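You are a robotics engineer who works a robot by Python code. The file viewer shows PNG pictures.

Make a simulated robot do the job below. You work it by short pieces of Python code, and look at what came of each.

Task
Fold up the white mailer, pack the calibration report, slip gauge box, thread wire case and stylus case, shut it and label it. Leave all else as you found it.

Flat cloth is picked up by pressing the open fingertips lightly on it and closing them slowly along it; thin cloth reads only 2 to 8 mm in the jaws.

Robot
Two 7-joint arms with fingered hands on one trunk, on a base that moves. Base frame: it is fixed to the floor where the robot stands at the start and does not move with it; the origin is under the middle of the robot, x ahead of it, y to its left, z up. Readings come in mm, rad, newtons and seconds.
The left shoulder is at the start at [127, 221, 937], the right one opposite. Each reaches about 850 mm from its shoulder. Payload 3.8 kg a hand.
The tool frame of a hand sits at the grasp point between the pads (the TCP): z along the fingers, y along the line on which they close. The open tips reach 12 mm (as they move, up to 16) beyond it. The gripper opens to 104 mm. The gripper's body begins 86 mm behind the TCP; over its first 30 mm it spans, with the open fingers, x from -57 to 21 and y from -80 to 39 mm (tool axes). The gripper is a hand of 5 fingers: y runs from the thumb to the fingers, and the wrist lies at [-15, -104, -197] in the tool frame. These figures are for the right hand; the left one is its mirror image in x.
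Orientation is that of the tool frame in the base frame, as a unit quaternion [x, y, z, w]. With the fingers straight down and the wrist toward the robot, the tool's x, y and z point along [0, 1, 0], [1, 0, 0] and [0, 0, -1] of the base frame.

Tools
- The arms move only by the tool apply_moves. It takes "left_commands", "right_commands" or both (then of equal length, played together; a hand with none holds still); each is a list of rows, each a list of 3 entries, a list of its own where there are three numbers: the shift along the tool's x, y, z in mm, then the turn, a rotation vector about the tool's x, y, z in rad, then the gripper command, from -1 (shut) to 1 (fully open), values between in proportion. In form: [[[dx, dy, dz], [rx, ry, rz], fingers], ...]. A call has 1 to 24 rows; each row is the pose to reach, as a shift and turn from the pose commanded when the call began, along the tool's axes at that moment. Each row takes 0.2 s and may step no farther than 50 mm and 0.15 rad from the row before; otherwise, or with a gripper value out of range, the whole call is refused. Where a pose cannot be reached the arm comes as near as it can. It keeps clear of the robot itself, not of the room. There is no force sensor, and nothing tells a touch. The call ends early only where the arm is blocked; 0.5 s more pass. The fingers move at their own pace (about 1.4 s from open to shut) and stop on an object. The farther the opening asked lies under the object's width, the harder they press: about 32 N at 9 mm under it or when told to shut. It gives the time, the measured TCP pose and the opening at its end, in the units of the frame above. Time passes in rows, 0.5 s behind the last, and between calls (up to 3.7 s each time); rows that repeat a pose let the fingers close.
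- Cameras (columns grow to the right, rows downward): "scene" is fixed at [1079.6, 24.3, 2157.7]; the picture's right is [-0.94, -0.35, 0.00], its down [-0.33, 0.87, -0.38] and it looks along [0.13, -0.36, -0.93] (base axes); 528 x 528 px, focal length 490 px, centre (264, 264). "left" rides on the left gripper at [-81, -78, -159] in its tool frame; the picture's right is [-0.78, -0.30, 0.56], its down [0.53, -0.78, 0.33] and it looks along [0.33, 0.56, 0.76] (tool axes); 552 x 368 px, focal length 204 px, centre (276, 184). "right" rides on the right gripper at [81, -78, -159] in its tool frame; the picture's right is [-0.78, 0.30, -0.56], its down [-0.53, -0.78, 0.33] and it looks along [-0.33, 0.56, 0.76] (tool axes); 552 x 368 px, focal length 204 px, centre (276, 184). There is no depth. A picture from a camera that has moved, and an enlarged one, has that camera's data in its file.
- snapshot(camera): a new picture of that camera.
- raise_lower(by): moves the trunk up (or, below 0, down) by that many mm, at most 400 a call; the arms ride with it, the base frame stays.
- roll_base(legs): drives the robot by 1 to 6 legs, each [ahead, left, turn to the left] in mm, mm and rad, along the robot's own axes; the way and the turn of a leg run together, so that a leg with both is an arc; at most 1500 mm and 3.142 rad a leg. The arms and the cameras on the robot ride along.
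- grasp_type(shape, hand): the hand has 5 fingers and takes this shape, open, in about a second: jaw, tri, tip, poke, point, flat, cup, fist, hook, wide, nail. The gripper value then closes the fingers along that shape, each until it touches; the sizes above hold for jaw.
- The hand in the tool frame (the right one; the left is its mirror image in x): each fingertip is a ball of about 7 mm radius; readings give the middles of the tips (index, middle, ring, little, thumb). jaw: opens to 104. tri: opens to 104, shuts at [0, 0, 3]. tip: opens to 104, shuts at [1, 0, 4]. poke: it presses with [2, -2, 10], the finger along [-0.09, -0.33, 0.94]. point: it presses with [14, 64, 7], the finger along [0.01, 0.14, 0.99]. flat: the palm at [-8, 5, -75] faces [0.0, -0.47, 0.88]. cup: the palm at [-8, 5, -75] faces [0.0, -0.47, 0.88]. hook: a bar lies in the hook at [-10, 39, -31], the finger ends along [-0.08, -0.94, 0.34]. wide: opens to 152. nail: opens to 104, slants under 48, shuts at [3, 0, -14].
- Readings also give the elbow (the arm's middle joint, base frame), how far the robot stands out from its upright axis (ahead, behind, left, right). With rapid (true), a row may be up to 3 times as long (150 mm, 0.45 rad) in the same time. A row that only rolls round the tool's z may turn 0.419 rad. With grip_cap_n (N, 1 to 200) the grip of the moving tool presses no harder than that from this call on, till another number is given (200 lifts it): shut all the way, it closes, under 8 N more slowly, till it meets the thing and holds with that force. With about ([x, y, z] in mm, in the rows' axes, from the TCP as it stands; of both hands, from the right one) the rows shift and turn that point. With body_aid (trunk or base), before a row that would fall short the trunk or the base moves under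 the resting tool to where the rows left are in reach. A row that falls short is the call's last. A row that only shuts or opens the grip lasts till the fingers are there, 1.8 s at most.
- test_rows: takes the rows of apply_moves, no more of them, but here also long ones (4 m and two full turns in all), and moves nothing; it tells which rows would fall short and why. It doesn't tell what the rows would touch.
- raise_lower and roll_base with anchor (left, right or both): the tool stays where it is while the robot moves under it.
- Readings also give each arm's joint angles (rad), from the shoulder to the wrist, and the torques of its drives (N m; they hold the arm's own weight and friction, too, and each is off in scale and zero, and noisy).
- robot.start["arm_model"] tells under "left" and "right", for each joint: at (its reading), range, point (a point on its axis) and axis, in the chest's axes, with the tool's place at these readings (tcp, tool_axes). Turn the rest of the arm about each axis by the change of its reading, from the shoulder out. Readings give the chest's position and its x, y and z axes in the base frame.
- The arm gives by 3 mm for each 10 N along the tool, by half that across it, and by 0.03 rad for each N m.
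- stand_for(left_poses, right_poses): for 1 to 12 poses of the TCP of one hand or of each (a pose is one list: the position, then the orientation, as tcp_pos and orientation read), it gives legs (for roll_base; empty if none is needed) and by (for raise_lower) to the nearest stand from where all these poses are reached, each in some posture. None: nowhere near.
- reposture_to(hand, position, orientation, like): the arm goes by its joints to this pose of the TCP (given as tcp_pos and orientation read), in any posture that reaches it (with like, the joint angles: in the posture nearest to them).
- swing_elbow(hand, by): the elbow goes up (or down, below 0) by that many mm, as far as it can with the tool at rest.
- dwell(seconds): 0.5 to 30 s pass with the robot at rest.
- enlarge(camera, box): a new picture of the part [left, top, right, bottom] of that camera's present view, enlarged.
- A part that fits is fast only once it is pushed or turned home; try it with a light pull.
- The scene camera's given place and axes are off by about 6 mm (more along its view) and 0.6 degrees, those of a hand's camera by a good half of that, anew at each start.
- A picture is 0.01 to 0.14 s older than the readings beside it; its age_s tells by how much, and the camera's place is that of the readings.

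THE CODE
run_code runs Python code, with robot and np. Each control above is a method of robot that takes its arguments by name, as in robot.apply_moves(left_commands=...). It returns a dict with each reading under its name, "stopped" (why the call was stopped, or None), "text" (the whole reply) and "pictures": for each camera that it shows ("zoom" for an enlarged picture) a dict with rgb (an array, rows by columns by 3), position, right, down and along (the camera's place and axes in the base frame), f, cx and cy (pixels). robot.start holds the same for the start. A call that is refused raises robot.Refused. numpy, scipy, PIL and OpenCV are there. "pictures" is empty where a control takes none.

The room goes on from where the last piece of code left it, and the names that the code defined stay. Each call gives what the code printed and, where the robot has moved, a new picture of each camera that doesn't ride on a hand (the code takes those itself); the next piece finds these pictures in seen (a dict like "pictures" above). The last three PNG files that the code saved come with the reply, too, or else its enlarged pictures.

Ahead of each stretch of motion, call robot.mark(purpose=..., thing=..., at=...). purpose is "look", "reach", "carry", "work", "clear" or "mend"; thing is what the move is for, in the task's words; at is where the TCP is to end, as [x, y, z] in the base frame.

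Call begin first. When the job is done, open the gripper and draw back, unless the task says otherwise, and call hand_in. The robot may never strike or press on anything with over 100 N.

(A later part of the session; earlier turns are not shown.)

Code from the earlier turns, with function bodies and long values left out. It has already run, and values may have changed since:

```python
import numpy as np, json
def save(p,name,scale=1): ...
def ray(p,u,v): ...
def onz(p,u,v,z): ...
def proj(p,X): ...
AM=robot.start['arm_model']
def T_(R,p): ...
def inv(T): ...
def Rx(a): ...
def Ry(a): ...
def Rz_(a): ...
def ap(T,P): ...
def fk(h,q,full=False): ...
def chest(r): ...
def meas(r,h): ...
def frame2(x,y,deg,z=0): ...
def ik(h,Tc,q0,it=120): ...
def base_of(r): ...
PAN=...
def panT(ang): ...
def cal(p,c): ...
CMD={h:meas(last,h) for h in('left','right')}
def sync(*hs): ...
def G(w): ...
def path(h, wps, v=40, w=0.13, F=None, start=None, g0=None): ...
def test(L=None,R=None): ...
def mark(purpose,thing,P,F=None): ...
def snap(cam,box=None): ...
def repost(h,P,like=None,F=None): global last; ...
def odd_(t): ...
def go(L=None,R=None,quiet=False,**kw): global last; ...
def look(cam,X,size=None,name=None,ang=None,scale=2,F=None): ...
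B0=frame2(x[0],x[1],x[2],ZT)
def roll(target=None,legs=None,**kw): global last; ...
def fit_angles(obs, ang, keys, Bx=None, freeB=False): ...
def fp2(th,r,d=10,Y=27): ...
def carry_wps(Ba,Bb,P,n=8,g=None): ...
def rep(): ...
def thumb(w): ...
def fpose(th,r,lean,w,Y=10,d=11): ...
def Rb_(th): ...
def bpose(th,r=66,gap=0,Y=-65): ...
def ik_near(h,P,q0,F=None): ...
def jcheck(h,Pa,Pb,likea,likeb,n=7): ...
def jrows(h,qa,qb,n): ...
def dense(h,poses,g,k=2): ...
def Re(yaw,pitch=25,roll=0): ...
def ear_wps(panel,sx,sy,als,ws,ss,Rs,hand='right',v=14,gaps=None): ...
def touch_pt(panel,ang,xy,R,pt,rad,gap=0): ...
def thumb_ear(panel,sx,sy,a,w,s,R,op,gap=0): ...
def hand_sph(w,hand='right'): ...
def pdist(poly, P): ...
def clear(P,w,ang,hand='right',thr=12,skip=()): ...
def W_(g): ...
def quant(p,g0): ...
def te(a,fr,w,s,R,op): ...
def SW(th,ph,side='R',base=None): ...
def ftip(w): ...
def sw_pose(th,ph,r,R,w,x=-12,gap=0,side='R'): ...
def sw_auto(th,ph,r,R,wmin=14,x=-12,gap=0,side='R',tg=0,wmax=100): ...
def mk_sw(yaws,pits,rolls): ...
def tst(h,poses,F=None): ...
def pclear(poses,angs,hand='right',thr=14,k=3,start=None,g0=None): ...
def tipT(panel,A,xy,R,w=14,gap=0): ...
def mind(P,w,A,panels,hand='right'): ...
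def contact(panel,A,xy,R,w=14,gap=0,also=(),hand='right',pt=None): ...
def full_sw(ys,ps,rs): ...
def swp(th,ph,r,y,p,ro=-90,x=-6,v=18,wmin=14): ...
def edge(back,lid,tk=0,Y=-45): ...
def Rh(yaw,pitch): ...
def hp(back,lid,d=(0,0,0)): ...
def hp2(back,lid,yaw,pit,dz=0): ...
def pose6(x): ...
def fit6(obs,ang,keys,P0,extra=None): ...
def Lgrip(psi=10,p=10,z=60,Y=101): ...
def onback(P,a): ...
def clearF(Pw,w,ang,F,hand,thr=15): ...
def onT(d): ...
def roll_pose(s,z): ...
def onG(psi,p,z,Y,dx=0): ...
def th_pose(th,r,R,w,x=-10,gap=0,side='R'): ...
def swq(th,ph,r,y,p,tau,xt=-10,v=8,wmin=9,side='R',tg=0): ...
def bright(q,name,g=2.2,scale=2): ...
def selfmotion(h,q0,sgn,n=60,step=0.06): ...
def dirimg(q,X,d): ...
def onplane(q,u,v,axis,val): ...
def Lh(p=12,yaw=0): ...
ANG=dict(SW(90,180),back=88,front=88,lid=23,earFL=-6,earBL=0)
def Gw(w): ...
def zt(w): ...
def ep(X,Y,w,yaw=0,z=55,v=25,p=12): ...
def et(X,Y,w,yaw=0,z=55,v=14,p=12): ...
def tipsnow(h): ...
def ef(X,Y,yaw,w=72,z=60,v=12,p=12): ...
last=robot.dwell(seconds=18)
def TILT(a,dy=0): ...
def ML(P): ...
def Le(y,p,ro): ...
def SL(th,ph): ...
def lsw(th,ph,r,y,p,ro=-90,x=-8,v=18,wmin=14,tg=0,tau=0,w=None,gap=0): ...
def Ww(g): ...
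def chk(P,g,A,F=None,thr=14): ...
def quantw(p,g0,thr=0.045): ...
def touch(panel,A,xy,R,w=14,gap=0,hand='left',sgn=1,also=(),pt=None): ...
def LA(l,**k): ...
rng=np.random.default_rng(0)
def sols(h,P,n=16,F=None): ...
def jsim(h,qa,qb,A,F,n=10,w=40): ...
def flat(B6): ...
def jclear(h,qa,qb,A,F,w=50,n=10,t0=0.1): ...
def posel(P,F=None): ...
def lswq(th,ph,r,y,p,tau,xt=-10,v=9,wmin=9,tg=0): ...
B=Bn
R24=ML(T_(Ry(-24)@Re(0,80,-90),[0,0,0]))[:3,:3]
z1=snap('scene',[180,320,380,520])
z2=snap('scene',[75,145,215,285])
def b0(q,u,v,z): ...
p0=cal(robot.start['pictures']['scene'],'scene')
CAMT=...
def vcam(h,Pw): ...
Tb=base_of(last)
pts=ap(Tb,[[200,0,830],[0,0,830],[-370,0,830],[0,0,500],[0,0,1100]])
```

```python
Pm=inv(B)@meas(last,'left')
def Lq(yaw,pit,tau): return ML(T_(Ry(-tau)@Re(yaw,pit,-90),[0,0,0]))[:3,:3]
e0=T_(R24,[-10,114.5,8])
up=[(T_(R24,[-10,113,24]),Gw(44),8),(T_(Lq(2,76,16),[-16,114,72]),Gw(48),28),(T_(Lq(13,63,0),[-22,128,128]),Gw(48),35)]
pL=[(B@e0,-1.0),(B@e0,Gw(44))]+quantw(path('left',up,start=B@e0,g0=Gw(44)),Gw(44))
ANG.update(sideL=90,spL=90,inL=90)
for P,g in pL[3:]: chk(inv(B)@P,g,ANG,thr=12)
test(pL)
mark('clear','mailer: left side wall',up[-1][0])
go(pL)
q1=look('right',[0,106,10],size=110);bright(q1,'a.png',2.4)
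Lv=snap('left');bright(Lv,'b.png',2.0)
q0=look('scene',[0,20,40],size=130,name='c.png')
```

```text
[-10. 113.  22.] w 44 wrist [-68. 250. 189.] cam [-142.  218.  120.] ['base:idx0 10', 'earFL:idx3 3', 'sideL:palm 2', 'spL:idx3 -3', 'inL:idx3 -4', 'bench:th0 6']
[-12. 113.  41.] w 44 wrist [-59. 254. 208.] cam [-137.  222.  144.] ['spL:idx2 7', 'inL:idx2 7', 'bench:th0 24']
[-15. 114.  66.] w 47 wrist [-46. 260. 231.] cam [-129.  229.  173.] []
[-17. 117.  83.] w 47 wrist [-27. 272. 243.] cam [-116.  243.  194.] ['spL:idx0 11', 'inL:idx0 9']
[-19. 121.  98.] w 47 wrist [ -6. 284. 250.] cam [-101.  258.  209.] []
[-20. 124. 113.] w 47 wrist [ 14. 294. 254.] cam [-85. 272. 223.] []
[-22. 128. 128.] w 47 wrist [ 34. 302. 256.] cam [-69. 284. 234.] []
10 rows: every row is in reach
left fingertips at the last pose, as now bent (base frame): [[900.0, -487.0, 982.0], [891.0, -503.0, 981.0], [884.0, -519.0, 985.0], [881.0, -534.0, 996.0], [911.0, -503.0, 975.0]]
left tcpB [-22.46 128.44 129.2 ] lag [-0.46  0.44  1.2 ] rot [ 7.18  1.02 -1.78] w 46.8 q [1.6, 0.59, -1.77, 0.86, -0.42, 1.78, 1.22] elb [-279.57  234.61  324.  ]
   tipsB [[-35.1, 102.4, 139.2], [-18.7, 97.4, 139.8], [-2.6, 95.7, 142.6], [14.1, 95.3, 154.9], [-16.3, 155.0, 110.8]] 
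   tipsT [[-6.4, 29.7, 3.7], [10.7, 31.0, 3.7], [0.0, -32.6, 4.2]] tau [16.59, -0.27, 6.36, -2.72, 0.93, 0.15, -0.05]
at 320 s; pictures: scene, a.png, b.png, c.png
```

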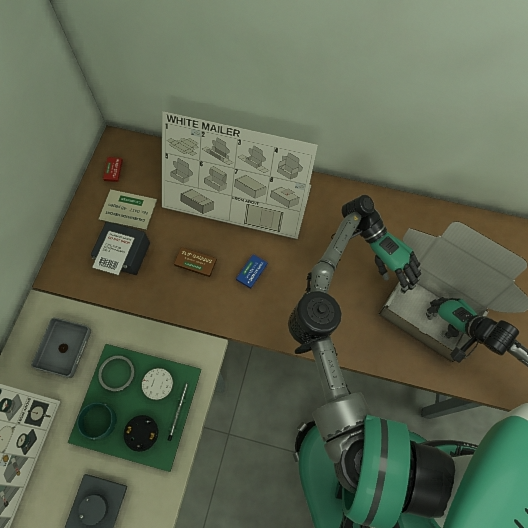

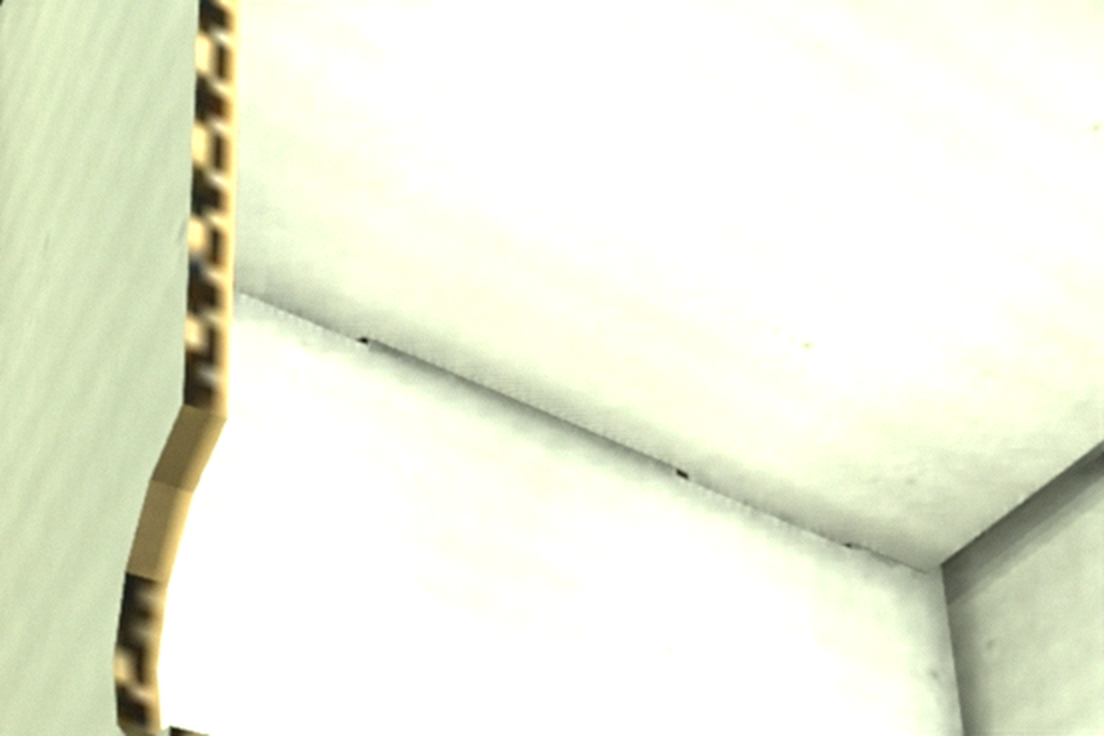

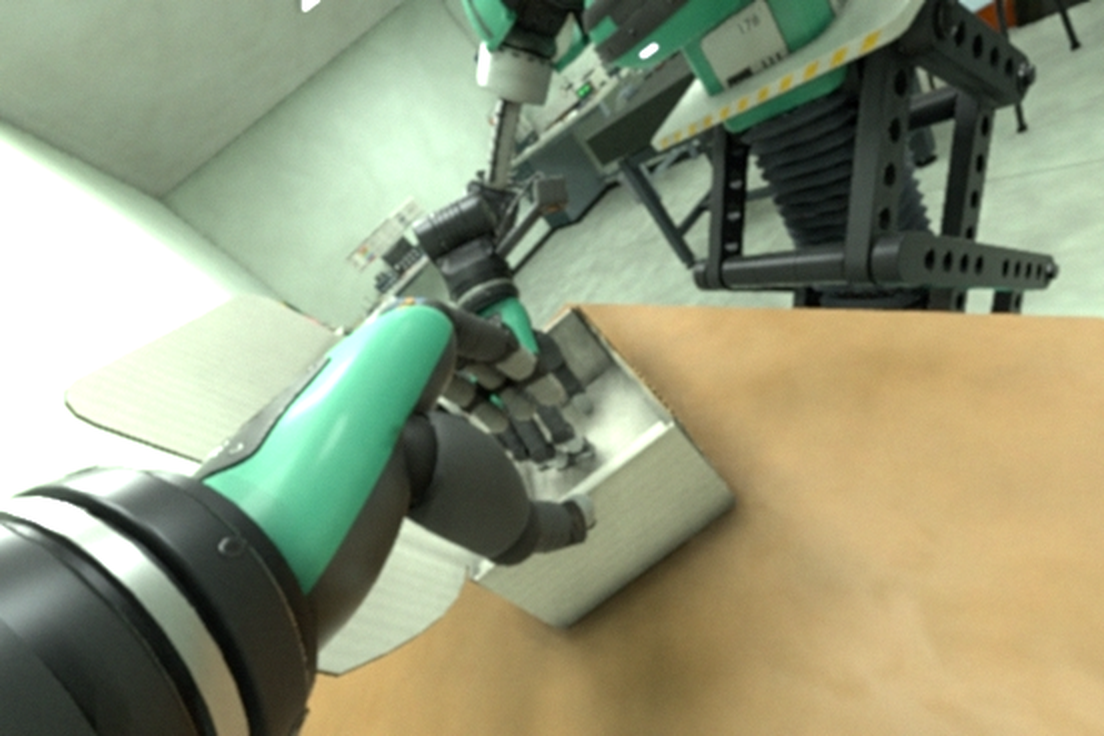

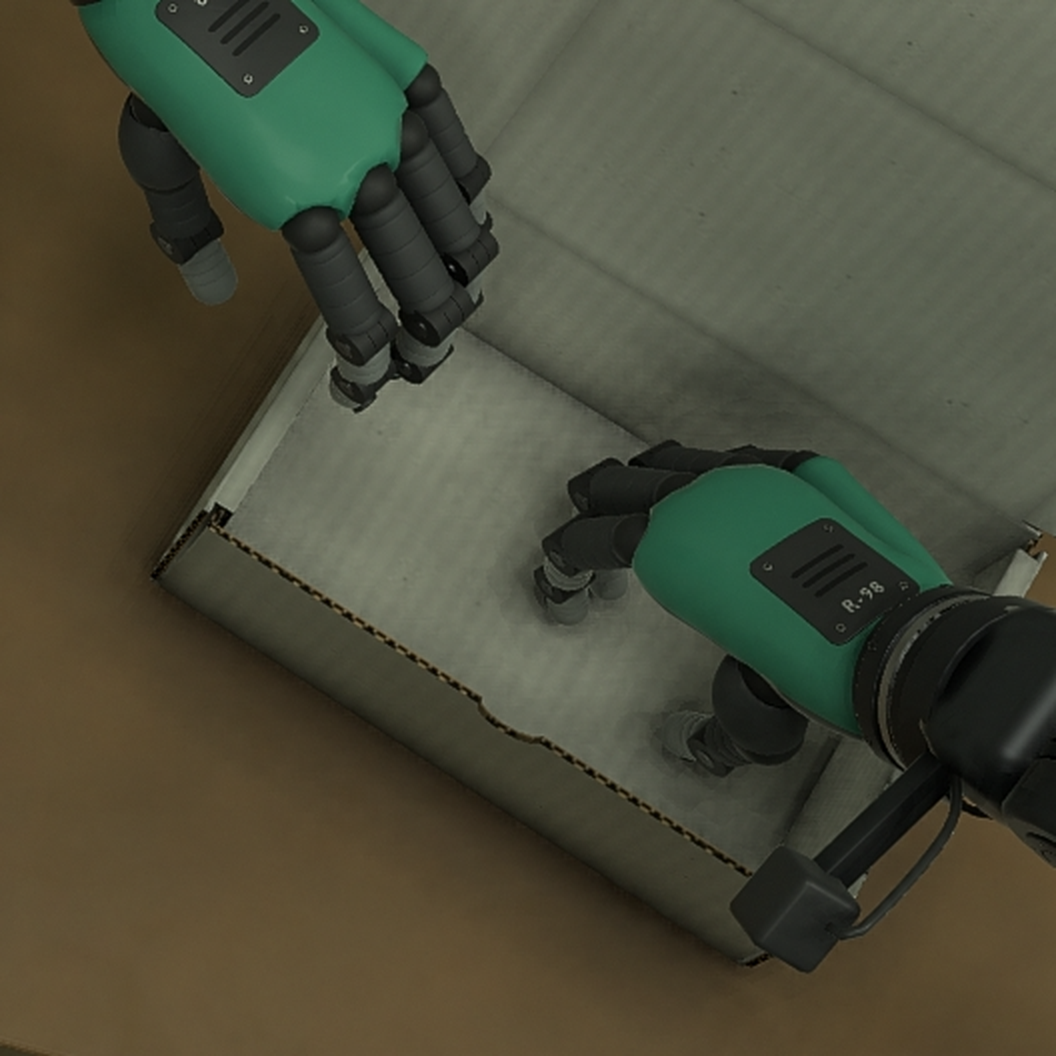

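```python
def symm(q,uvL,uvR):
    Ti=inv(base_of(last));o,d1=ray(q,uvL[0]/2,uvL[1]/2);_,d2=ray(q,uvR[0]/2,uvR[1]/2);o=ap(Ti,o);d1=Ti[:3,:3]@d1;d2=Ti[:3,:3]@d2
    Mi=np.diag([1,-1,1]);s=np.linalg.lstsq(np.c_[d1,-Mi@d2],Mi@o-o,rcond=None)[0];return o+s[0]*d1,o+s[1]*d2
def ony(q,uv,y):
    Ti=inv(base_of(last));o,d=ray(q,uv[0]/2,uv[1]/2);o=ap(Ti,o);d=Ti[:3,:3]@d;return o+d*(y-o[1])/d[1]
print('knee',symm(Lv,(884,260),(704,274)))
print('plate',symm(Lv,(897,32),(656,143)))
y=symm(Lv,(884,260),(704,274))[0][1]
for nm,uv in(('beam rear',(1052,268)),('upper rear',(1024,76)),('upper front',(935,20)),('post2 top',(972,95)),('post2 bot',(960,240))): print(nm,ony(Lv,uv,y))
q=snap('left',[330,0,552,160]);bright(q,'a.png',2.2)
```

```text
knee (array([132.01, 113.9 , 769.4 ]), array([ 131.13, -113.9 ,  770.45]))
plate (array([ 64.5 , 138.15, 945.33]), array([  62.47, -138.08,  951.78]))
beam rear [-251.33  113.9   402.27]
upper rear [-239.51  113.9   731.63]
upper front [-60.5  113.9  899.84]
post2 top [-103.63  113.9   794.24]
post2 bot [-11.12 113.9  669.92]
at 320 s; pictures: a.png
```

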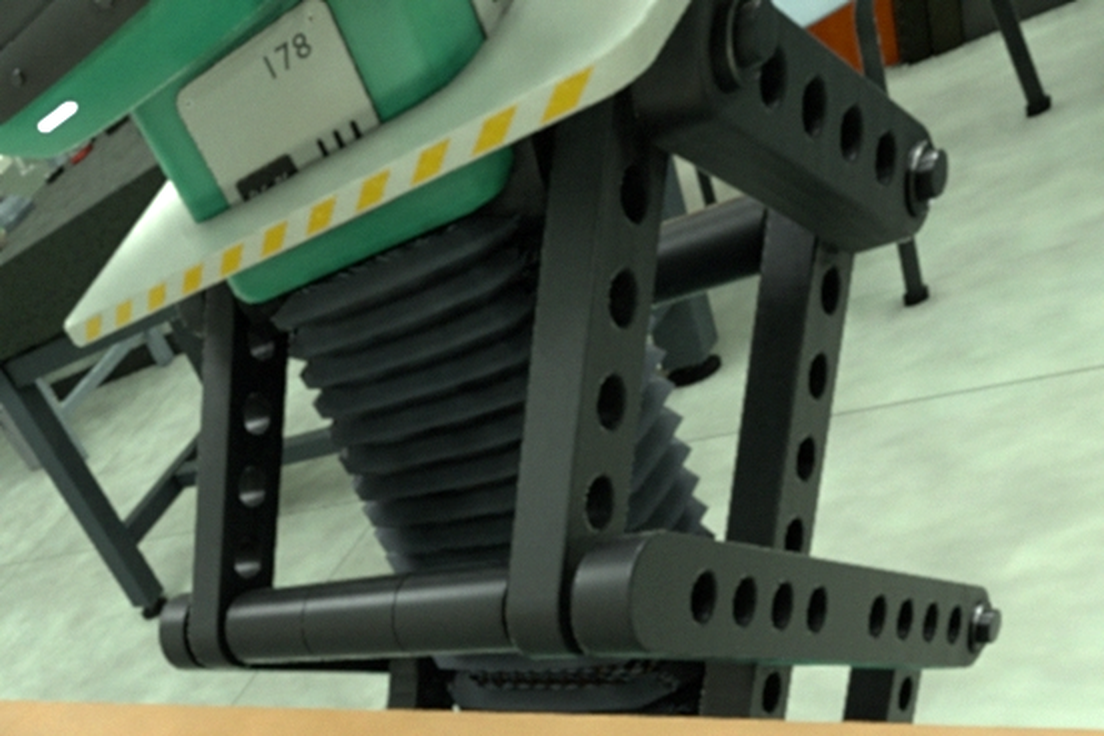

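```python
z3=snap('scene',[170,235,280,300]);save(z3,'a.png',2)
def chest_at(x,y,hd,t): return B0@frame2(x,y,hd,-850)@T_(Ry(24.5-0.0877*t),[92-0.408*t,0,953+1.118*t])
print((inv(chest(last))@chest_at(-443.74,-56.97,np.degrees(np.arctan2(Tb[1,0],Tb[0,0]))+83.63,220)).round(2))
def Dn(yaw,tau=0,pit=90): return Rz_(yaw)@Rx(tau)@Rh(0,pit)   # y_tool azimuth yaw, tau>0: fingers point to the left of it
def iks(h,P0,Ch,n=10,q0=None):
    rg=np.array(AM[h]['range']);Tc=inv(Ch)@B0@P0;sol=[];best=9
    for k in range(n):
        q,e=ik(h,Tc,q0 if (k==0 and q0 is not None) else rng.uniform(rg[:,0],rg[:,1]),150);best=min(best,e)
        if e<2e-3 and not any(np.abs(q-s).max()<0.4 for s in sol): sol.append(q)
    for q in sol:
        Pt=ap(inv(B0)@Ch,fk(h,q,True)[1]);print('    ',q.round(2).tolist(),'elb',Pt[3].round(0),'wr',Pt[5].round(0),'d',round(np.linalg.norm(Pt[5]-Pt[1])))
    if not sol: print('     none',round(best,3))
    return sol
Bb=inv(B0)@B;Ch=chest_at(-420,295,-20,100);print('shoulder',ap(inv(B0)@Ch,[40,221,0]))
for nm,P in(('report',T_(Dn(1),[131,916,10])),('stylus len',T_(Dn(2,30),[250,1008,10])),('stylus wid',T_(Dn(102,-25),[250,1008,12])),('slip',T_(Dn(-2),[16,668,12])),('wire',T_(Dn(-109),[35,500,12])),
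  ('box X',Bb@T_(Dn(0),[0,0,14])),('box X up',Bb@T_(Dn(0),[-10,0,130])),('box -Y',Bb@T_(Dn(-90),[0,-42,20]))):
    print(nm);iks('left',P,Ch,8)
```

```text
[[ 1.   -0.   -0.    5.44]
 [ 0.    1.    0.   -0.14]
 [ 0.   -0.    1.    0.36]
 [ 0.    0.    0.    1.  ]]
shoulder [-260.12  471.99  203.96]
report
     [0.1, 0.98, 1.23, 1.24, 0.93, -1.58, -0.6] elb [-185.  720.   66.] wr [ 26. 929. 207.] d 539
     [1.76, 2.02, -1.53, 1.24, 1.91, -0.96, -0.51] elb [-260.  766.  213.] wr [ 26. 929. 207.] d 539
     [0.34, 2.19, -1.22, 1.24, 0.33, 0.68, 1.86] elb [-173.  710.  352.] wr [ 26. 929. 207.] d 539
     [2.32, 0.73, 1.72, 1.24, 1.74, 1.29, 1.45] elb [-18. 614. 291.] wr [ 26. 929. 207.] d 539
stylus len
     [0.88, 1.14, 0.52, 0.66, 0.46, -1.03, -0.87] elb [-89. 698. 129.] wr [149. 919. 188.] d 606
     [-0.48, 2.01, -0.53, 0.66, 0.0, 0.45, 2.07] elb [-79. 694. 267.] wr [149. 919. 188.] d 606
     [0.67, 1.36, 0.07, 0.66, 1.01, -0.89, -0.68] elb [-116.  724.  161.] wr [149. 919. 188.] d 606
stylus wid
     [0.94, 1.08, 0.43, 0.71, -0.05, -1.23, 1.31] elb [-77. 686. 121.] wr [177. 886. 184.] d 602
     [1.82, 0.73, 1.63, 0.71, 1.37, 0.78, -2.23] elb [ -0. 609. 198.] wr [177. 886. 184.] d 602
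     [-0.44, 1.94, -0.19, 0.71, -1.34, 0.77, -1.38] elb [-85. 701. 260.] wr [177. 886. 184.] d 602
     [1.35, 1.47, -1.05, 0.71, -2.25, 1.08, -1.47] elb [-110.  724.  191.] wr [177. 886. 185.] d 602
     [1.12, 0.93, 0.73, 0.71, -0.46, -1.19, 1.15] elb [-51. 658. 116.] wr [177. 886. 184.] d 602
slip
     [2.19, -0.08, 1.66, 2.42, -1.17, -1.57, -2.08] elb [  2. 383. 300.] wr [-88. 687. 209.] d 275
     [-0.5, 0.49, 1.34, 2.42, 1.18, -1.55, 0.04] elb [-361.  682.   25.] wr [-88. 687. 209.] d 275
wire
     [0.65, 2.07, -0.65, 2.09, -0.54, 1.13, 1.49] elb [-192.  729.  328.] wr [ 83. 594. 209.] d 364
     [-0.39, 1.22, 0.85, 2.09, -1.12, 1.63, 1.94] elb [-196.  749.  129.] wr [ 83. 594. 209.] d 364
     [2.58, -0.22, 2.16, 2.09, 1.1, 1.6, 0.1] elb [-61. 356. 386.] wr [ 83. 594. 209.] d 364
box X
     [2.12, 0.04, -1.8, 1.63, -1.96, 1.36, -1.47] elb [  0. 359. 277.] wr [-68.  44. 211.] d 469
     [1.79, 0.07, -1.5, 1.63, 0.88, -1.61, 1.51] elb [ 12. 363. 191.] wr [-68.  44. 211.] d 469
box X up
     [2.13, 0.06, -1.49, 1.58, 1.21, -1.63, 1.49] elb [ -0. 365. 289.] wr [-78.  48. 327.] d 478
box -Y
     [1.56, 0.04, -1.15, 1.28, 1.45, -1.28, -0.45] elb [  2. 360. 134.] wr [ 60.  47. 217.] d 533
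at 320 s; pictures: a.png
```

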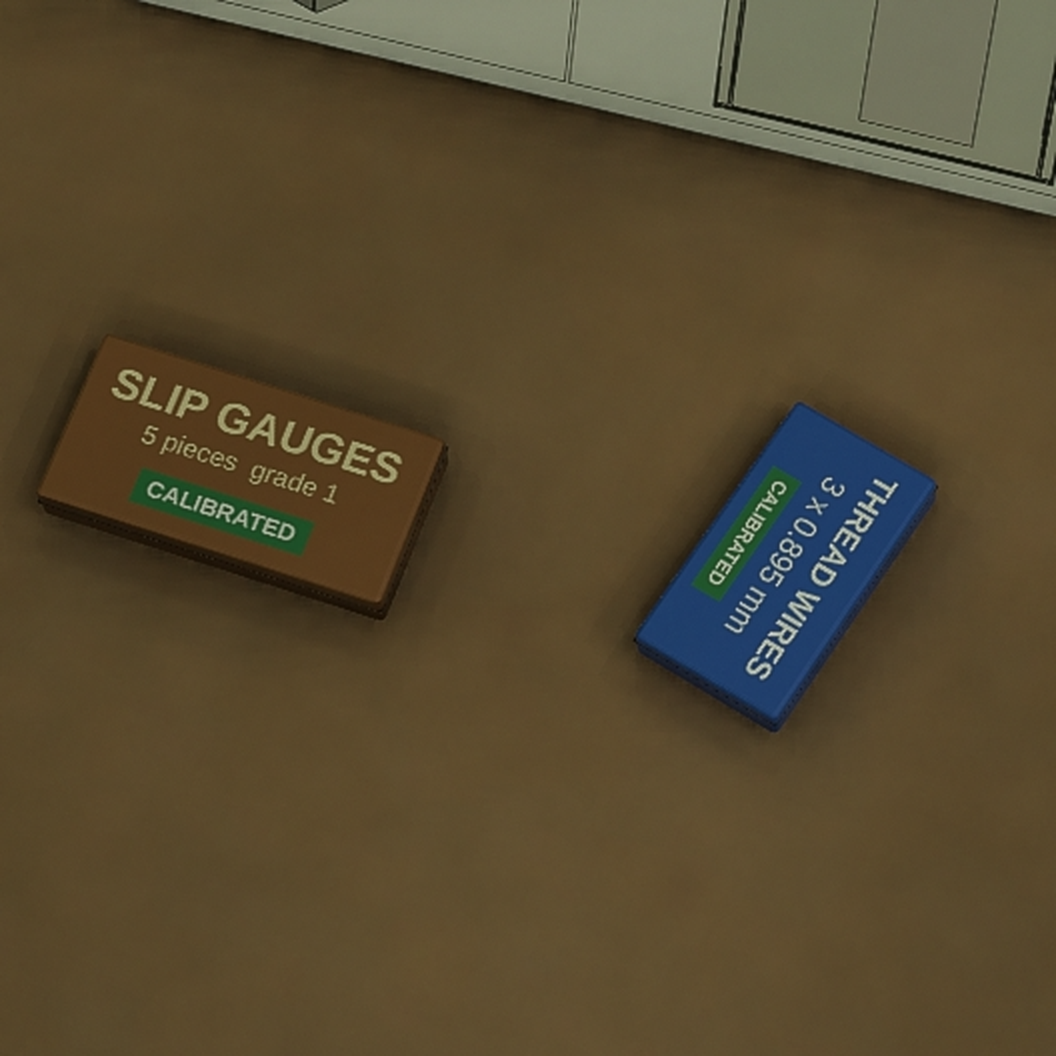

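```python
for nm,pts,z in(('wire top',((799,403),(937,485),(777,722),(637,637)),14),('wire bot',((775,733),(637,648)),0),('slip top',((107,336),(444,443),(382,601),(38,497)),18),('slip bot',((384,620),(42,511)),0)):
    print(nm,[b0(z3,u,v,z)[:2].round(1).tolist() for u,v in pts])
for st in((-420,295,-20,100),(-470,140,-21,100),(-470,200,-5,100)):
    Ch=chest_at(*st);print(st,'shoulder',ap(inv(B0)@Ch,[40,221,0]))
    for nm,P in(('slip 0',T_(Dn(-2),[16,668,12])),('slip 180',T_(Dn(178),[16,668,12])),('wire -109',T_(Dn(-109),[35,500,12])),('wire 71',T_(Dn(71),[35,500,12])),('box -Y',Bb@T_(Dn(-90),[0,-42,20])),('box +Y',Bb@T_(Dn(90),[0,-42,20]))):
        print(' ',nm);iks('left',P,Ch,6)
```

```text
wire top [[79.0, 510.3], [63.6, 463.4], [-21.1, 490.2], [-5.9, 537.1]]
wire bot [[-19.9, 491.4], [-4.3, 538.2]]
slip top [[45.8, 717.6], [37.9, 609.2], [-15.3, 612.4], [-9.4, 721.1]]
slip bot [[-14.8, 613.7], [-7.2, 723.7]]
(-420, 295, -20, 100) shoulder [-260.12  471.99  203.96]
  slip 0
     [2.19, -0.08, 1.66, 2.42, -1.17, -1.57, -2.08] elb [  2. 383. 300.] wr [-88. 687. 209.] d 275
     [-0.5, 0.49, 1.34, 2.42, 1.18, -1.55, 0.04] elb [-361.  682.   25.] wr [-88. 687. 209.] d 275
  slip 180
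     [1.73, -0.21, 1.46, 1.86, -2.13, -1.81, 1.7] elb [  2. 344. 174.] wr [120. 649. 209.] d 419
     [2.19, -0.17, 1.84, 1.86, 0.68, 1.5, -1.18] elb [ -6. 357. 295.] wr [120. 649. 209.] d 419
  wire -109
     [2.58, -0.22, 2.16, 2.09, 1.1, 1.6, 0.1] elb [-61. 356. 386.] wr [ 83. 594. 209.] d 364
     [-0.39, 1.22, 0.85, 2.09, -1.12, 1.63, 1.94] elb [-196.  749.  129.] wr [ 83. 594. 209.] d 364
     [-0.24, 1.16, 0.74, 2.09, 1.97, -1.69, -1.17] elb [-193.  741.  108.] wr [ 83. 594. 209.] d 364
  wire 71
     [0.1, 2.25, 0.1, 2.49, -1.58, 1.53, -0.53] elb [-125.  664.  381.] wr [-13. 406. 209.] d 256
     [0.54, -0.39, 0.18, 2.49, 1.84, 2.01, -2.69] elb [-204.  338.  -51.] wr [-13. 406. 209.] d 256
  box -Y
     [2.54, -0.26, -2.54, 1.28, -2.74, -0.69, -1.32] elb [-77. 308. 364.] wr [ 60.  47. 217.] d 533
  box +Y
     none 0.65
(-470, 140, -21, 100) shoulder [-307.06  314.17  203.96]
  slip 0
     [-0.37, 0.72, 1.42, 1.8, -1.94, 1.56, 2.79] elb [-339.  557.   41.] wr [-88. 687. 209.] d 432
     [1.75, 2.37, -1.54, 1.8, 1.81, -0.9, -0.31] elb [-403.  591.  224.] wr [-88. 687. 209.] d 432
     [2.4, 0.46, 1.66, 1.8, 1.77, 1.37, 1.13] elb [-53. 383. 333.] wr [-88. 687. 209.] d 432
     [-0.39, 0.72, 1.42, 1.8, 1.21, -1.55, -0.35] elb [-342.  558.   44.] wr [-88. 687. 209.] d 432
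  slip 180
     [2.07, 0.4, 1.75, 1.22, 0.67, 1.63, -1.21] elb [-21. 356. 257.] wr [120. 649. 209.] d 543
     [-0.04, 2.18, -0.63, 1.22, -0.78, 1.67, -0.37] elb [-153.  522.  343.] wr [120. 649. 209.] d 543
  wire -109
     [-0.51, 1.25, 1.03, 1.57, -1.14, 1.89, 1.51] elb [-240.  594.  145.] wr [ 83. 594. 209.] d 480
     [-0.38, 1.22, 0.95, 1.58, 1.96, -1.93, -1.61] elb [-237.  590.  132.] wr [ 83. 594. 209.] d 480
     [0.55, 2.07, -0.77, 1.57, -0.44, 1.43, 1.06] elb [-223.  568.  327.] wr [ 83. 594. 209.] d 480
     [2.42, 0.26, 1.97, 1.58, 0.97, 1.74, 0.04] elb [-50. 325. 345.] wr [ 83. 594. 209.] d 480
     [-0.11, 2.51, -0.82, 1.58, -2.86, -1.39, -2.62] elb [-144.  455.  403.] wr [ 83. 594. 209.] d 480
  wire 71
     [0.87, 2.12, -0.81, 2.3, 1.23, -1.46, 2.08] elb [-268.  578.  326.] wr [-13. 406. 209.] d 308
     [0.91, -0.22, 0.83, 2.3, -1.04, -1.75, 0.11] elb [-147.  209.  -18.] wr [-13. 406. 209.] d 308
     [0.68, 2.24, -0.7, 2.3, -1.84, 1.32, -1.02] elb [-262.  556.  365.] wr [-13. 406. 209.] d 308
  box -Y
     [-0.96, 2.54, 1.19, 1.7, 2.26, -0.83, -0.74] elb [-27. 359. 279.] wr [ 60.  47. 217.] d 455
     [1.88, 0.65, -1.57, 1.7, -1.19, 1.03, 2.54] elb [-19. 367. 212.] wr [ 60.  47. 217.] d 455
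  box +Y
     [2.2, -0.03, -1.97, 1.33, 1.82, -1.9, 2.8] elb [-62. 181. 295.] wr [ -41. -138.  217.] d 526
(-470, 200, -5, 100) shoulder [-361.38  412.34  203.96]
  slip 0
     [1.96, -0.2, 1.64, 1.99, -1.02, -1.6, -1.76] elb [-75. 359. 236.] wr [-88. 687. 209.] d 387
  slip 180
     [1.76, -0.12, 1.44, 1.26, -2.06, -1.93, 1.92] elb [-70. 382. 183.] wr [120. 649. 209.] d 537
  wire -109
     [1.2, 1.23, -0.76, 1.57, 2.02, -1.73, -1.45] elb [-232.  670.  151.] wr [ 83. 594. 209.] d 480
     [2.4, -0.18, 2.23, 1.57, 1.12, 1.73, 0.25] elb [-108.  360.  342.] wr [ 83. 594. 209.] d 480
     [-0.35, 2.14, 0.27, 1.57, -0.41, 1.31, 1.26] elb [-223.  644.  320.] wr [ 83. 594. 209.] d 480
  wire 71
     [-0.25, 2.3, 0.38, 2.15, -1.69, 1.43, -0.84] elb [-218.  611.  365.] wr [-13. 406. 209.] d 349
     [1.74, 1.23, -1.44, 2.15, 1.01, -1.99, 2.11] elb [-215.  666.  195.] wr [-13. 406. 209.] d 349
     [1.96, 1.23, -1.68, 2.15, -2.07, 1.94, -1.0] elb [-215.  666.  215.] wr [-13. 406. 209.] d 349
     [0.73, -0.27, 0.2, 2.15, 2.1, 1.97, -2.65] elb [-217.  328.  -37.] wr [-13. 406. 209.] d 349
  box -Y
     [2.45, -0.33, -2.49, 1.11, -2.81, -0.88, -1.43] elb [-137.  281.  339.] wr [ 60.  47. 217.] d 558
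     [1.6, -0.09, -1.16, 1.11, 1.58, -1.34, -0.73] elb [-85. 334. 145.] wr [ 60.  47. 217.] d 558
  box +Y
     none 0.603
at 320 s; pictures: none, as the robot has not moved
```

```python
def boxd(X,c,yaw,h):  # signed-ish distance of points to a box standing on the bench (B0)
    p=(X-np.array([c[0],c[1],h[2]]))@Rz_(yaw);return np.linalg.norm(np.maximum(np.abs(p)-np.array(h),0),axis=1)
Rcard=Ry(32)
def cardd(X):
    p=(X-np.array([165,610,0]))@Rcard;q=np.c_[np.maximum(-p[:,0],0),np.maximum(np.abs(p[:,1])-213,0),np.maximum(p[:,2]-262,0)];return np.linalg.norm(q,axis=1)
OBS={'printer':lambda X:boxd(X,(-9,876),-1.5,(55,61,40)),'card':cardd,'wallX':lambda X:408-X[:,0],'wallY':lambda X:1092-X[:,1],
     'tab2':lambda X:boxd(X,(-700,800),0,(525,290,25)),'card2':lambda X:boxd(X,(-660,990),0,(220,100,115))}
def arm_sph(h,q,Ch):
    P=ap(Ch,fk(h,q,True)[1]);S=[[*P[3],72],[*P[5],52]]
    for t in(.25,.5,.75): S.append([*(P[3]*(1-t)+P[5]*t),42]);S.append([*(P[1]*(1-t)+P[3]*t),60])
    return np.array(S)
def room(h,Pw,w,q=None,Ch=None,thr=40,A=None,box=True):
    S,N=hand_sph(w,h);X=np.c_[ap(Pw,S[:,:3]),S[:,3]];N=list(N)
    if q is not None: A_=arm_sph(h,q,Ch);X=np.r_[X,A_];N+=['elbow','wristj']+['fore','upper']*3
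    X0=ap(inv(B0),X[:,:3]);out=[]
    for k,f in OBS.items():
        d=f(X0)-X[:,3];i=d.argmin()
        if d[i]<thr: out.append(f'{k}:{N[i]} {d[i]:.0f}')
    if box:
        Ts=panT(ANG if A is None else A);Xb=ap(inv(B),X[:,:3])
        for k in PAN:
            if k[:2] in('ea','sp'): continue
            d=pdist(PAN[k][3],ap(inv(Ts[k]),Xb))-X[:,3];i=d.argmin()
            if d[i]<thr: out.append(f'{k}:{N[i]} {d[i]:.0f}')
    return out
def jroom(h,qa,qb,Ch=None,w=50,n=10,thr=50):
    Ch=chest(last) if Ch is None else Ch
    for t in np.linspace(0,1,n+1):
        q=qa+(qb-qa)*t;Pw=Ch@fk(h,q);print(round(t,1),(inv(B0)@Pw)[:3,3].round(0),'z',(inv(B0)@Pw)[:3,2].round(2),'elb',ap(inv(B0)@Ch,fk(h,q,True)[1][3]).round(0),room(h,Pw,w,q,Ch,thr))
qL=np.array(last['left_joint angles'])
Ptr=T_(Dn(20,0,82),[-170,470,270])
q,e=ik('left',inv(chest(last))@B0@Ptr,[1.9,2.0,-1.55,1.9,1.9,-0.9,-0.4],150);print(q.round(2),e);qT=q
jroom('left',qL,qT)
Ppk=T_(Dn(30,0,70),[-90,-400,260])
upR=[(inv(B0)@B@T_(Rh(66,89),[-9,-33,40]),G(40),20),(inv(B0)@B@T_(Rh(66,84),[-18,-40,125]),G(40),45),(T_(Dn(40,0,75),[-60,-200,190]),G(40),48),(Ppk,G(40),48)]
print(tst('right',upR,F=B0))
```

```text
[ 1.7   2.35 -1.23  2.28  1.58 -1.11  0.29] 6.773091017859615e-16
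0.0 [ 46. 122. 130.] z [-0.25 -0.38 -0.89] elb [-160.  312.  324.] ['sideL:th0 38', 'inL:th0 46']
0.1 [ 95. 121. 175.] z [ 0.06 -0.62 -0.78] elb [-189.  354.  330.] ['lid:lit0 48', 'wingL:lit0 41']
0.2 [143. 152. 238.] z [ 0.39 -0.69 -0.61] elb [-225.  390.  335.] []
0.3 [177. 213. 302.] z [ 0.66 -0.59 -0.46] elb [-267.  420.  340.] []
0.4 [188. 295. 353.] z [ 0.84 -0.39 -0.37] elb [-314.  441.  344.] []
0.5 [172. 380. 382.] z [ 0.91 -0.16 -0.37] elb [-364.  455.  347.] []
0.6 [133. 453. 388.] z [ 0.88  0.03 -0.47] elb [-415.  459.  349.] []
0.7 [ 75. 501. 372.] z [ 0.78  0.15 -0.61] elb [-467.  454.  350.] []
0.8 [  2. 519. 342.] z [ 0.61  0.18 -0.78] elb [-517.  440.  350.] []
0.9 [-80. 507. 305.] z [ 0.39  0.13 -0.91] elb [-564.  417.  349.] []
1.0 [-170.  470.  270.] z [ 0.13  0.05 -0.99] elb [-606.  387.  348.] []
right hand would fall short: row 3, 4 (row 3: joint 4 at its end (1 is at the shoulder); short by 35.0 mm and 0.035 rad; another posture of the arm reaches the last pose; with body_aid the robot looks for a place from which the rows are in reach)
at 320 s; pictures: scene
```

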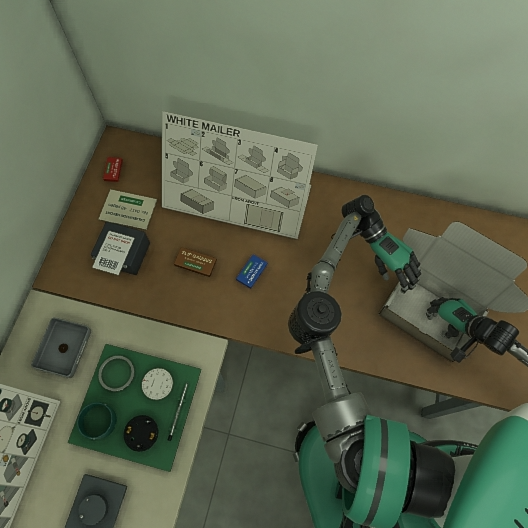

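```python
Ppk=T_(Dn(35,0,55),[-50,-440,265])
upR=[(Bb@T_(Rh(66,89),[-9,-33,40]),G(40),20),(Bb@T_(Rh(68,86),[-16,-42,122]),G(40),45),(T_(Dn(55,0,80),[-35,-170,150]),G(40),48),(T_(Dn(50,0,68),[-40,-320,205]),G(40),48),(Ppk,G(40),48)]
pR=path('right',upR,F=B0);test(None,pR)
for P,g in pR[2:9]: print((inv(B0)@P)[:3,3].round(0),room('right',P,40,thr=35))
```

```text
13 rows: every row is in reach
right fingertips at the last pose, as now bent (base frame): [[358.0, -479.0, 1127.0], [345.0, -491.0, 1128.0], [331.0, -501.0, 1131.0], [317.0, -506.0, 1142.0], [323.0, -449.0, 1097.0]]
[ -2. -38.  95.] ['lid:lit0 34', 'inR:th0 31']
[ -9. -56. 125.] ['inR:th0 31']
[ -19. -100.  135.] []
[ -29. -144.  144.] []
[ -36. -187.  156.] ['wingR:lit0 34']
[ -37. -230.  172.] []
[ -38. -274.  188.] []
at 320 s; pictures: scene
```

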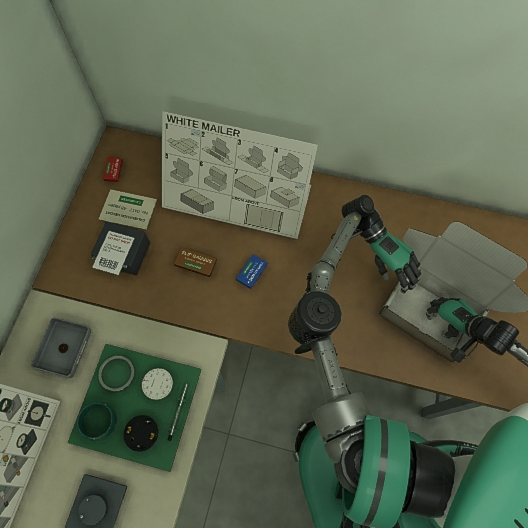

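```python
mark('clear','mailer',Ppk,F=B0)
go(None,pR)
mark('reach','calibration report',[131,916,12],F=B0)
repost('left',Ptr,like=qT,F=B0)
last=robot.raise_lower(by=-120);print(last['stopped'],odd_(last['text']),last['trunk travel left (down, up)'],last['stands out']);sync()
print((inv(chest(last))@chest_at(-443.74,-56.97,np.degrees(np.arctan2(Tb[1,0],Tb[0,0]))+83.63,100)).round(2))
for h in('left','right'): print(h,(inv(B0)@CMD[h])[:3,3],last[h+'_joint angles'],ap(inv(B0),last[h+'_elbow']))
q0=look('scene',[0,0,40],size=150,name='c.png',ang=ANG)
Lv=snap('left');bright(Lv,'b.png',1.6)
```

```text
right tcpB [  80.74 -434.41  262.2 ] lag [-0.53 -2.01 -2.8 ] rot [-0.08 -1.8   1.9 ] w 40.9 q [1.63, 2.17, -1.49, 2.14, 2.64, -0.7, -1.11] elb [-336.67 -692.74  350.4 ]
   tipsB [[89.8, -411.3, 274.1], [104.0, -419.9, 275.1], [116.7, -430.8, 277.7], [125.6, -443.8, 289.0], [67.8, -452.0, 243.6]] 
   tipsT [[5.6, 26.6, 4.1], [-11.0, 28.0, 3.9], [0.7, -28.5, 2.7]] tau [0.65, -0.17, 8.6, -0.17, 0.61, 0.62, 0.04]
None []
left tcpB [-347.89  378.87  270.8 ] lag [ 0.03 -0.08  0.8 ] rot [-2.32 -3.66 -1.22] w 46.4 q [1.65, 2.38, -1.2, 2.28, 1.62, -1.08, 0.28] elb [-727.38  145.35  357.9 ]
   tipsB [[-320.9, 393.3, 271.3], [-331.0, 407.2, 271.4], [-342.1, 418.8, 274.8], [-352.2, 431.8, 287.4], [-372.0, 358.3, 262.1]] 
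   tipsT [[-6.4, 29.7, 3.7], [10.7, 31.0, 3.7], [0.0, -32.6, 4.2]] tau [-1.79, -0.5, 7.79, -3.41, -0.11, 0.45, 0.03]
None [] [-150.0, 307.0] [430.0, 372.0, 584.0, 580.0]
[[ 1.   -0.    0.03 11.69]
 [ 0.    1.    0.   -0.62]
 [-0.03 -0.    1.   -5.13]
 [ 0.    0.    0.    1.  ]]
left [-170.7   470.79  151.4 ] [1.714, 2.564, -1.122, 2.311, 1.801, -1.016, 0.143] [-604.26  341.19  248.7 ]
right [ -51.29 -440.68  146.4 ] [1.953, 2.314, -1.527, 2.217, 2.534, -0.829, -0.997] [-524.61 -513.72  185.8 ]
at 330 s; pictures: scene, c.png, b.png
```

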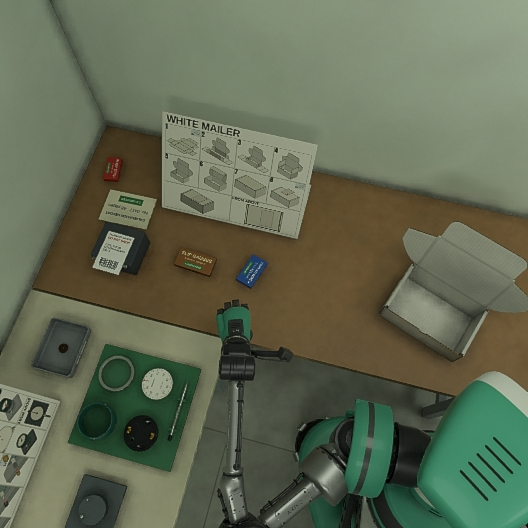

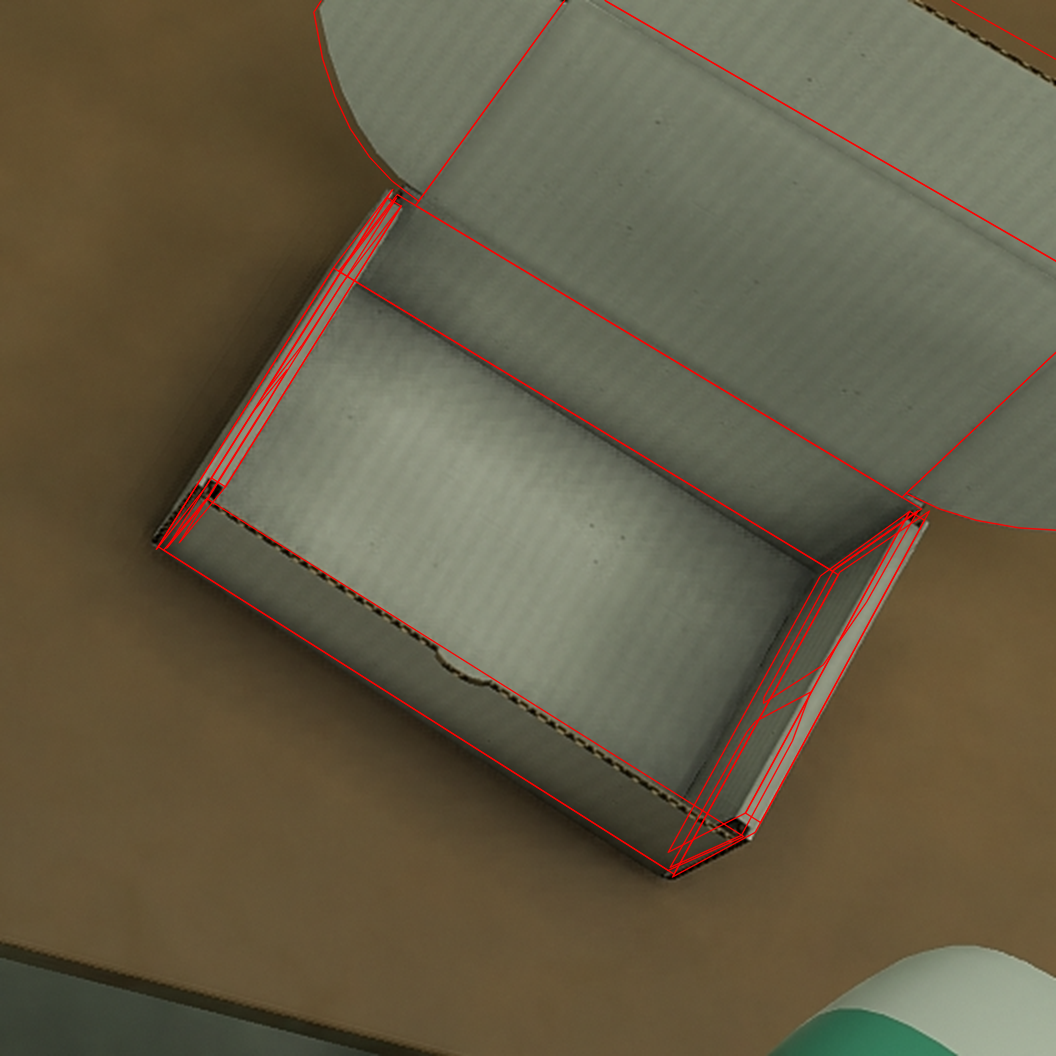

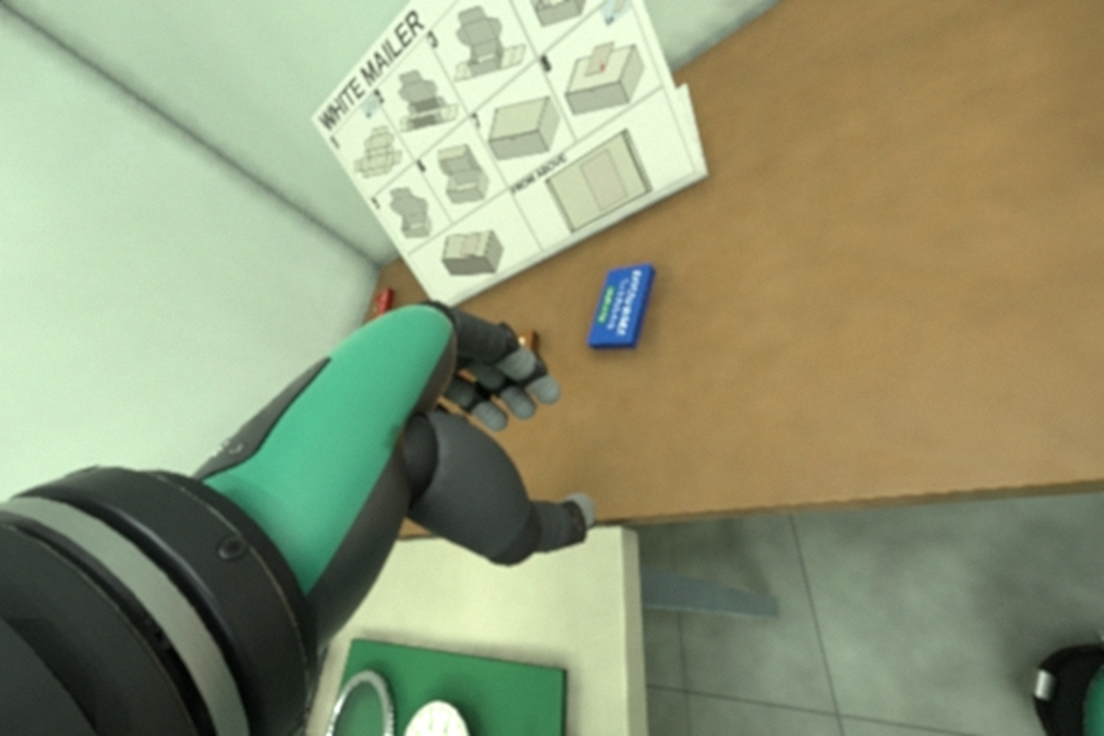

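```python
print('leg foot',b0(Lv,777,600,-850),b0(Lv,777,617,-850),'wheel',ap(inv(base_of(last)),onz(Lv,1033/2,690/2,70)))
def standW(x,y,hd):
    T=B0@frame2(x,y,hd);return (T[0,3],T[1,3],np.arctan2(T[1,0],T[0,0]))
```

```text
leg foot [-189.98  567.77 -850.  ] [-223.06  574.57 -850.  ] wheel [149.38 270.73  70.  ]
at 330 s; pictures: none, as the robot has not moved
```

```python
def stand(x,y,hd):
    t0=last['t'];roll(B0@frame2(x,y,hd,-850));M=inv(B0)@base_of(last);print('at',M[:2,3],np.degrees(np.arctan2(M[1,0],M[0,0])))
    for h in('left','right'): print(h,(inv(B0)@CMD[h])[:3,3].round(0),last[h+'_joint angles'],ap(inv(B0),last[h+'_elbow']).round(0))
mark('reach','calibration report',[131,916,12],F=B0)
stand(-430,272,-20)
Lv=snap('left');bright(Lv,'b.png',1.6)
Rv=snap('right');bright(Rv,'c.png',1.6)
```

```text
None [] [1007.5, -8.1, -1.802] [430.0, 349.0, 584.0, 579.0] [-150.0, 306.0]
base in B [-524.33  107.64] 0.7498439551506828
at [-429.8   277.04] -19.616579642870494
left [ 16. 670. 149.] [1.712, 2.564, -1.124, 2.313, 1.799, -1.014, 0.143] [-433.  707.  249.]
right [-203. -222.  144.] [1.953, 2.316, -1.525, 2.22, 2.532, -0.829, -0.998] [-669. -122.  189.]
at 333 s; pictures: scene, b.png, c.png
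```

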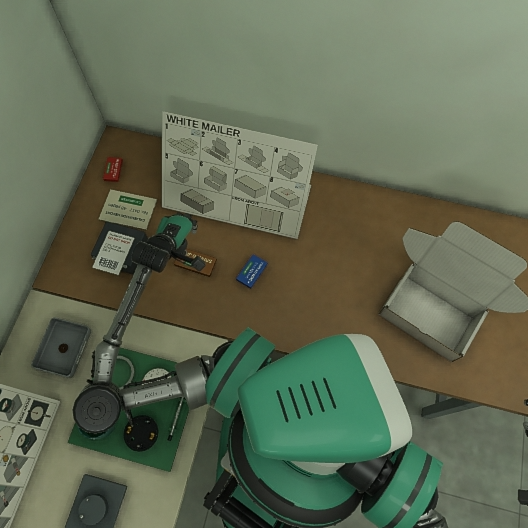

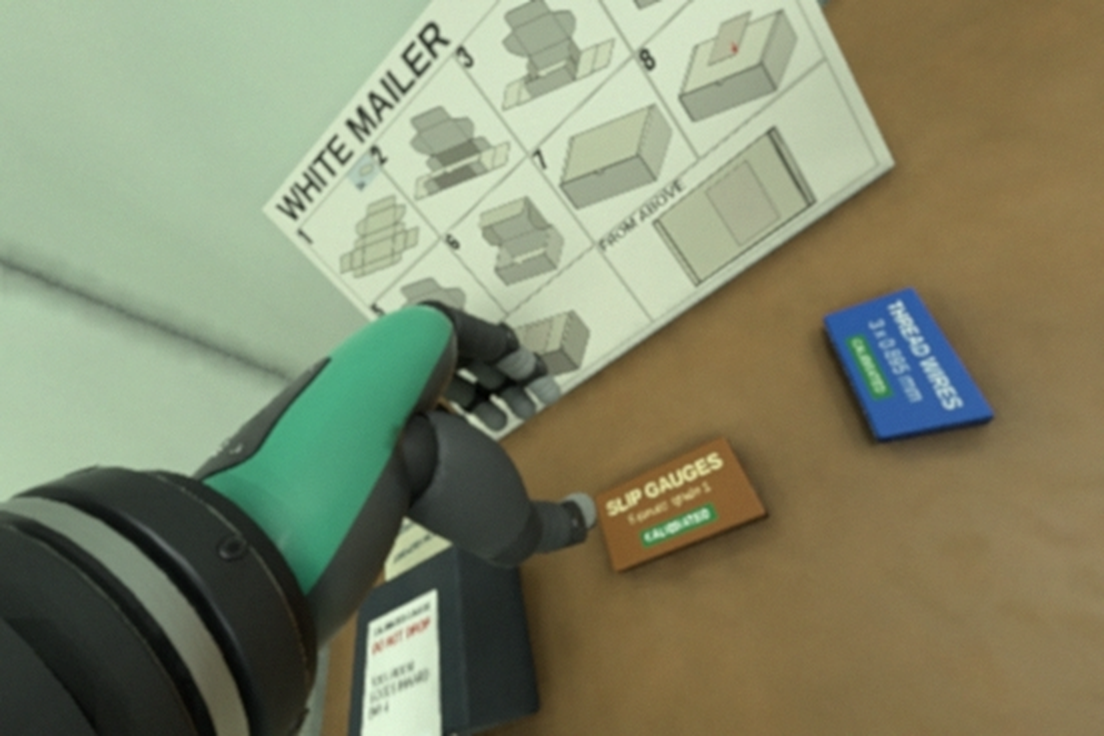

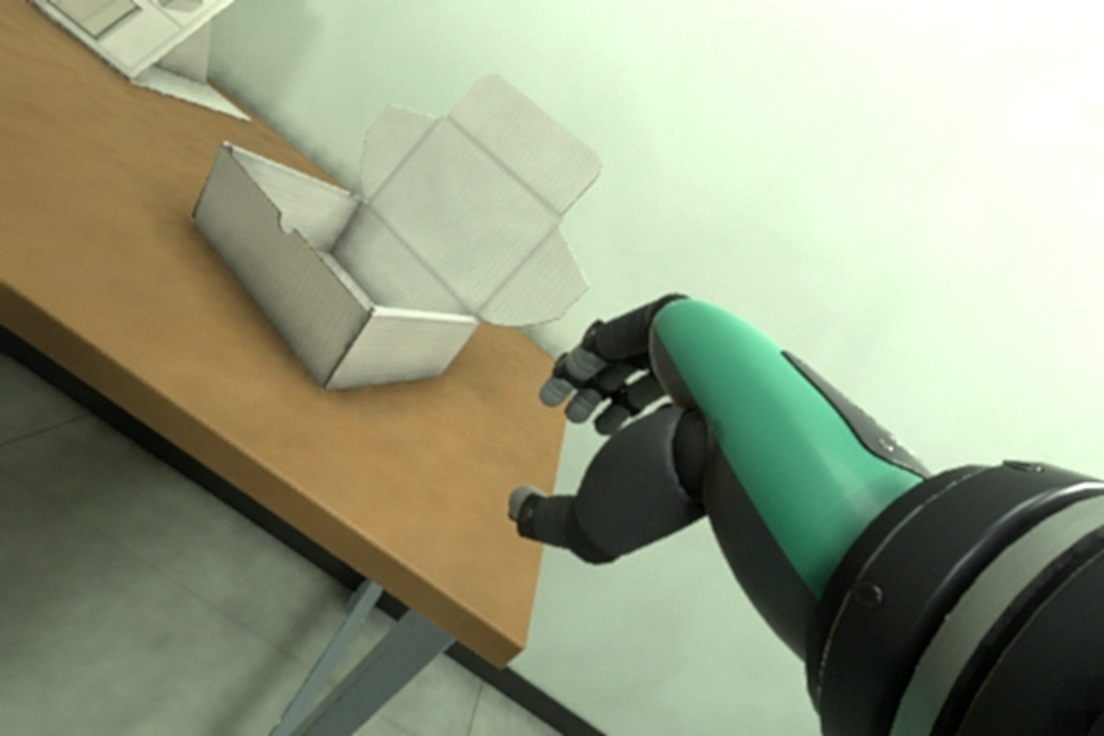

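```python
l1=snap('left',[285,135,510,300]);bright(l1,'a.png',1.6)
l2=snap('left',[140,250,317,368]);bright(l2,'b.png',1.8)
l3=snap('left',[120,0,460,227]);bright(l3,'c.png',1.4)
```

```text
at 333 s; pictures: a.png, b.png, c.png
```

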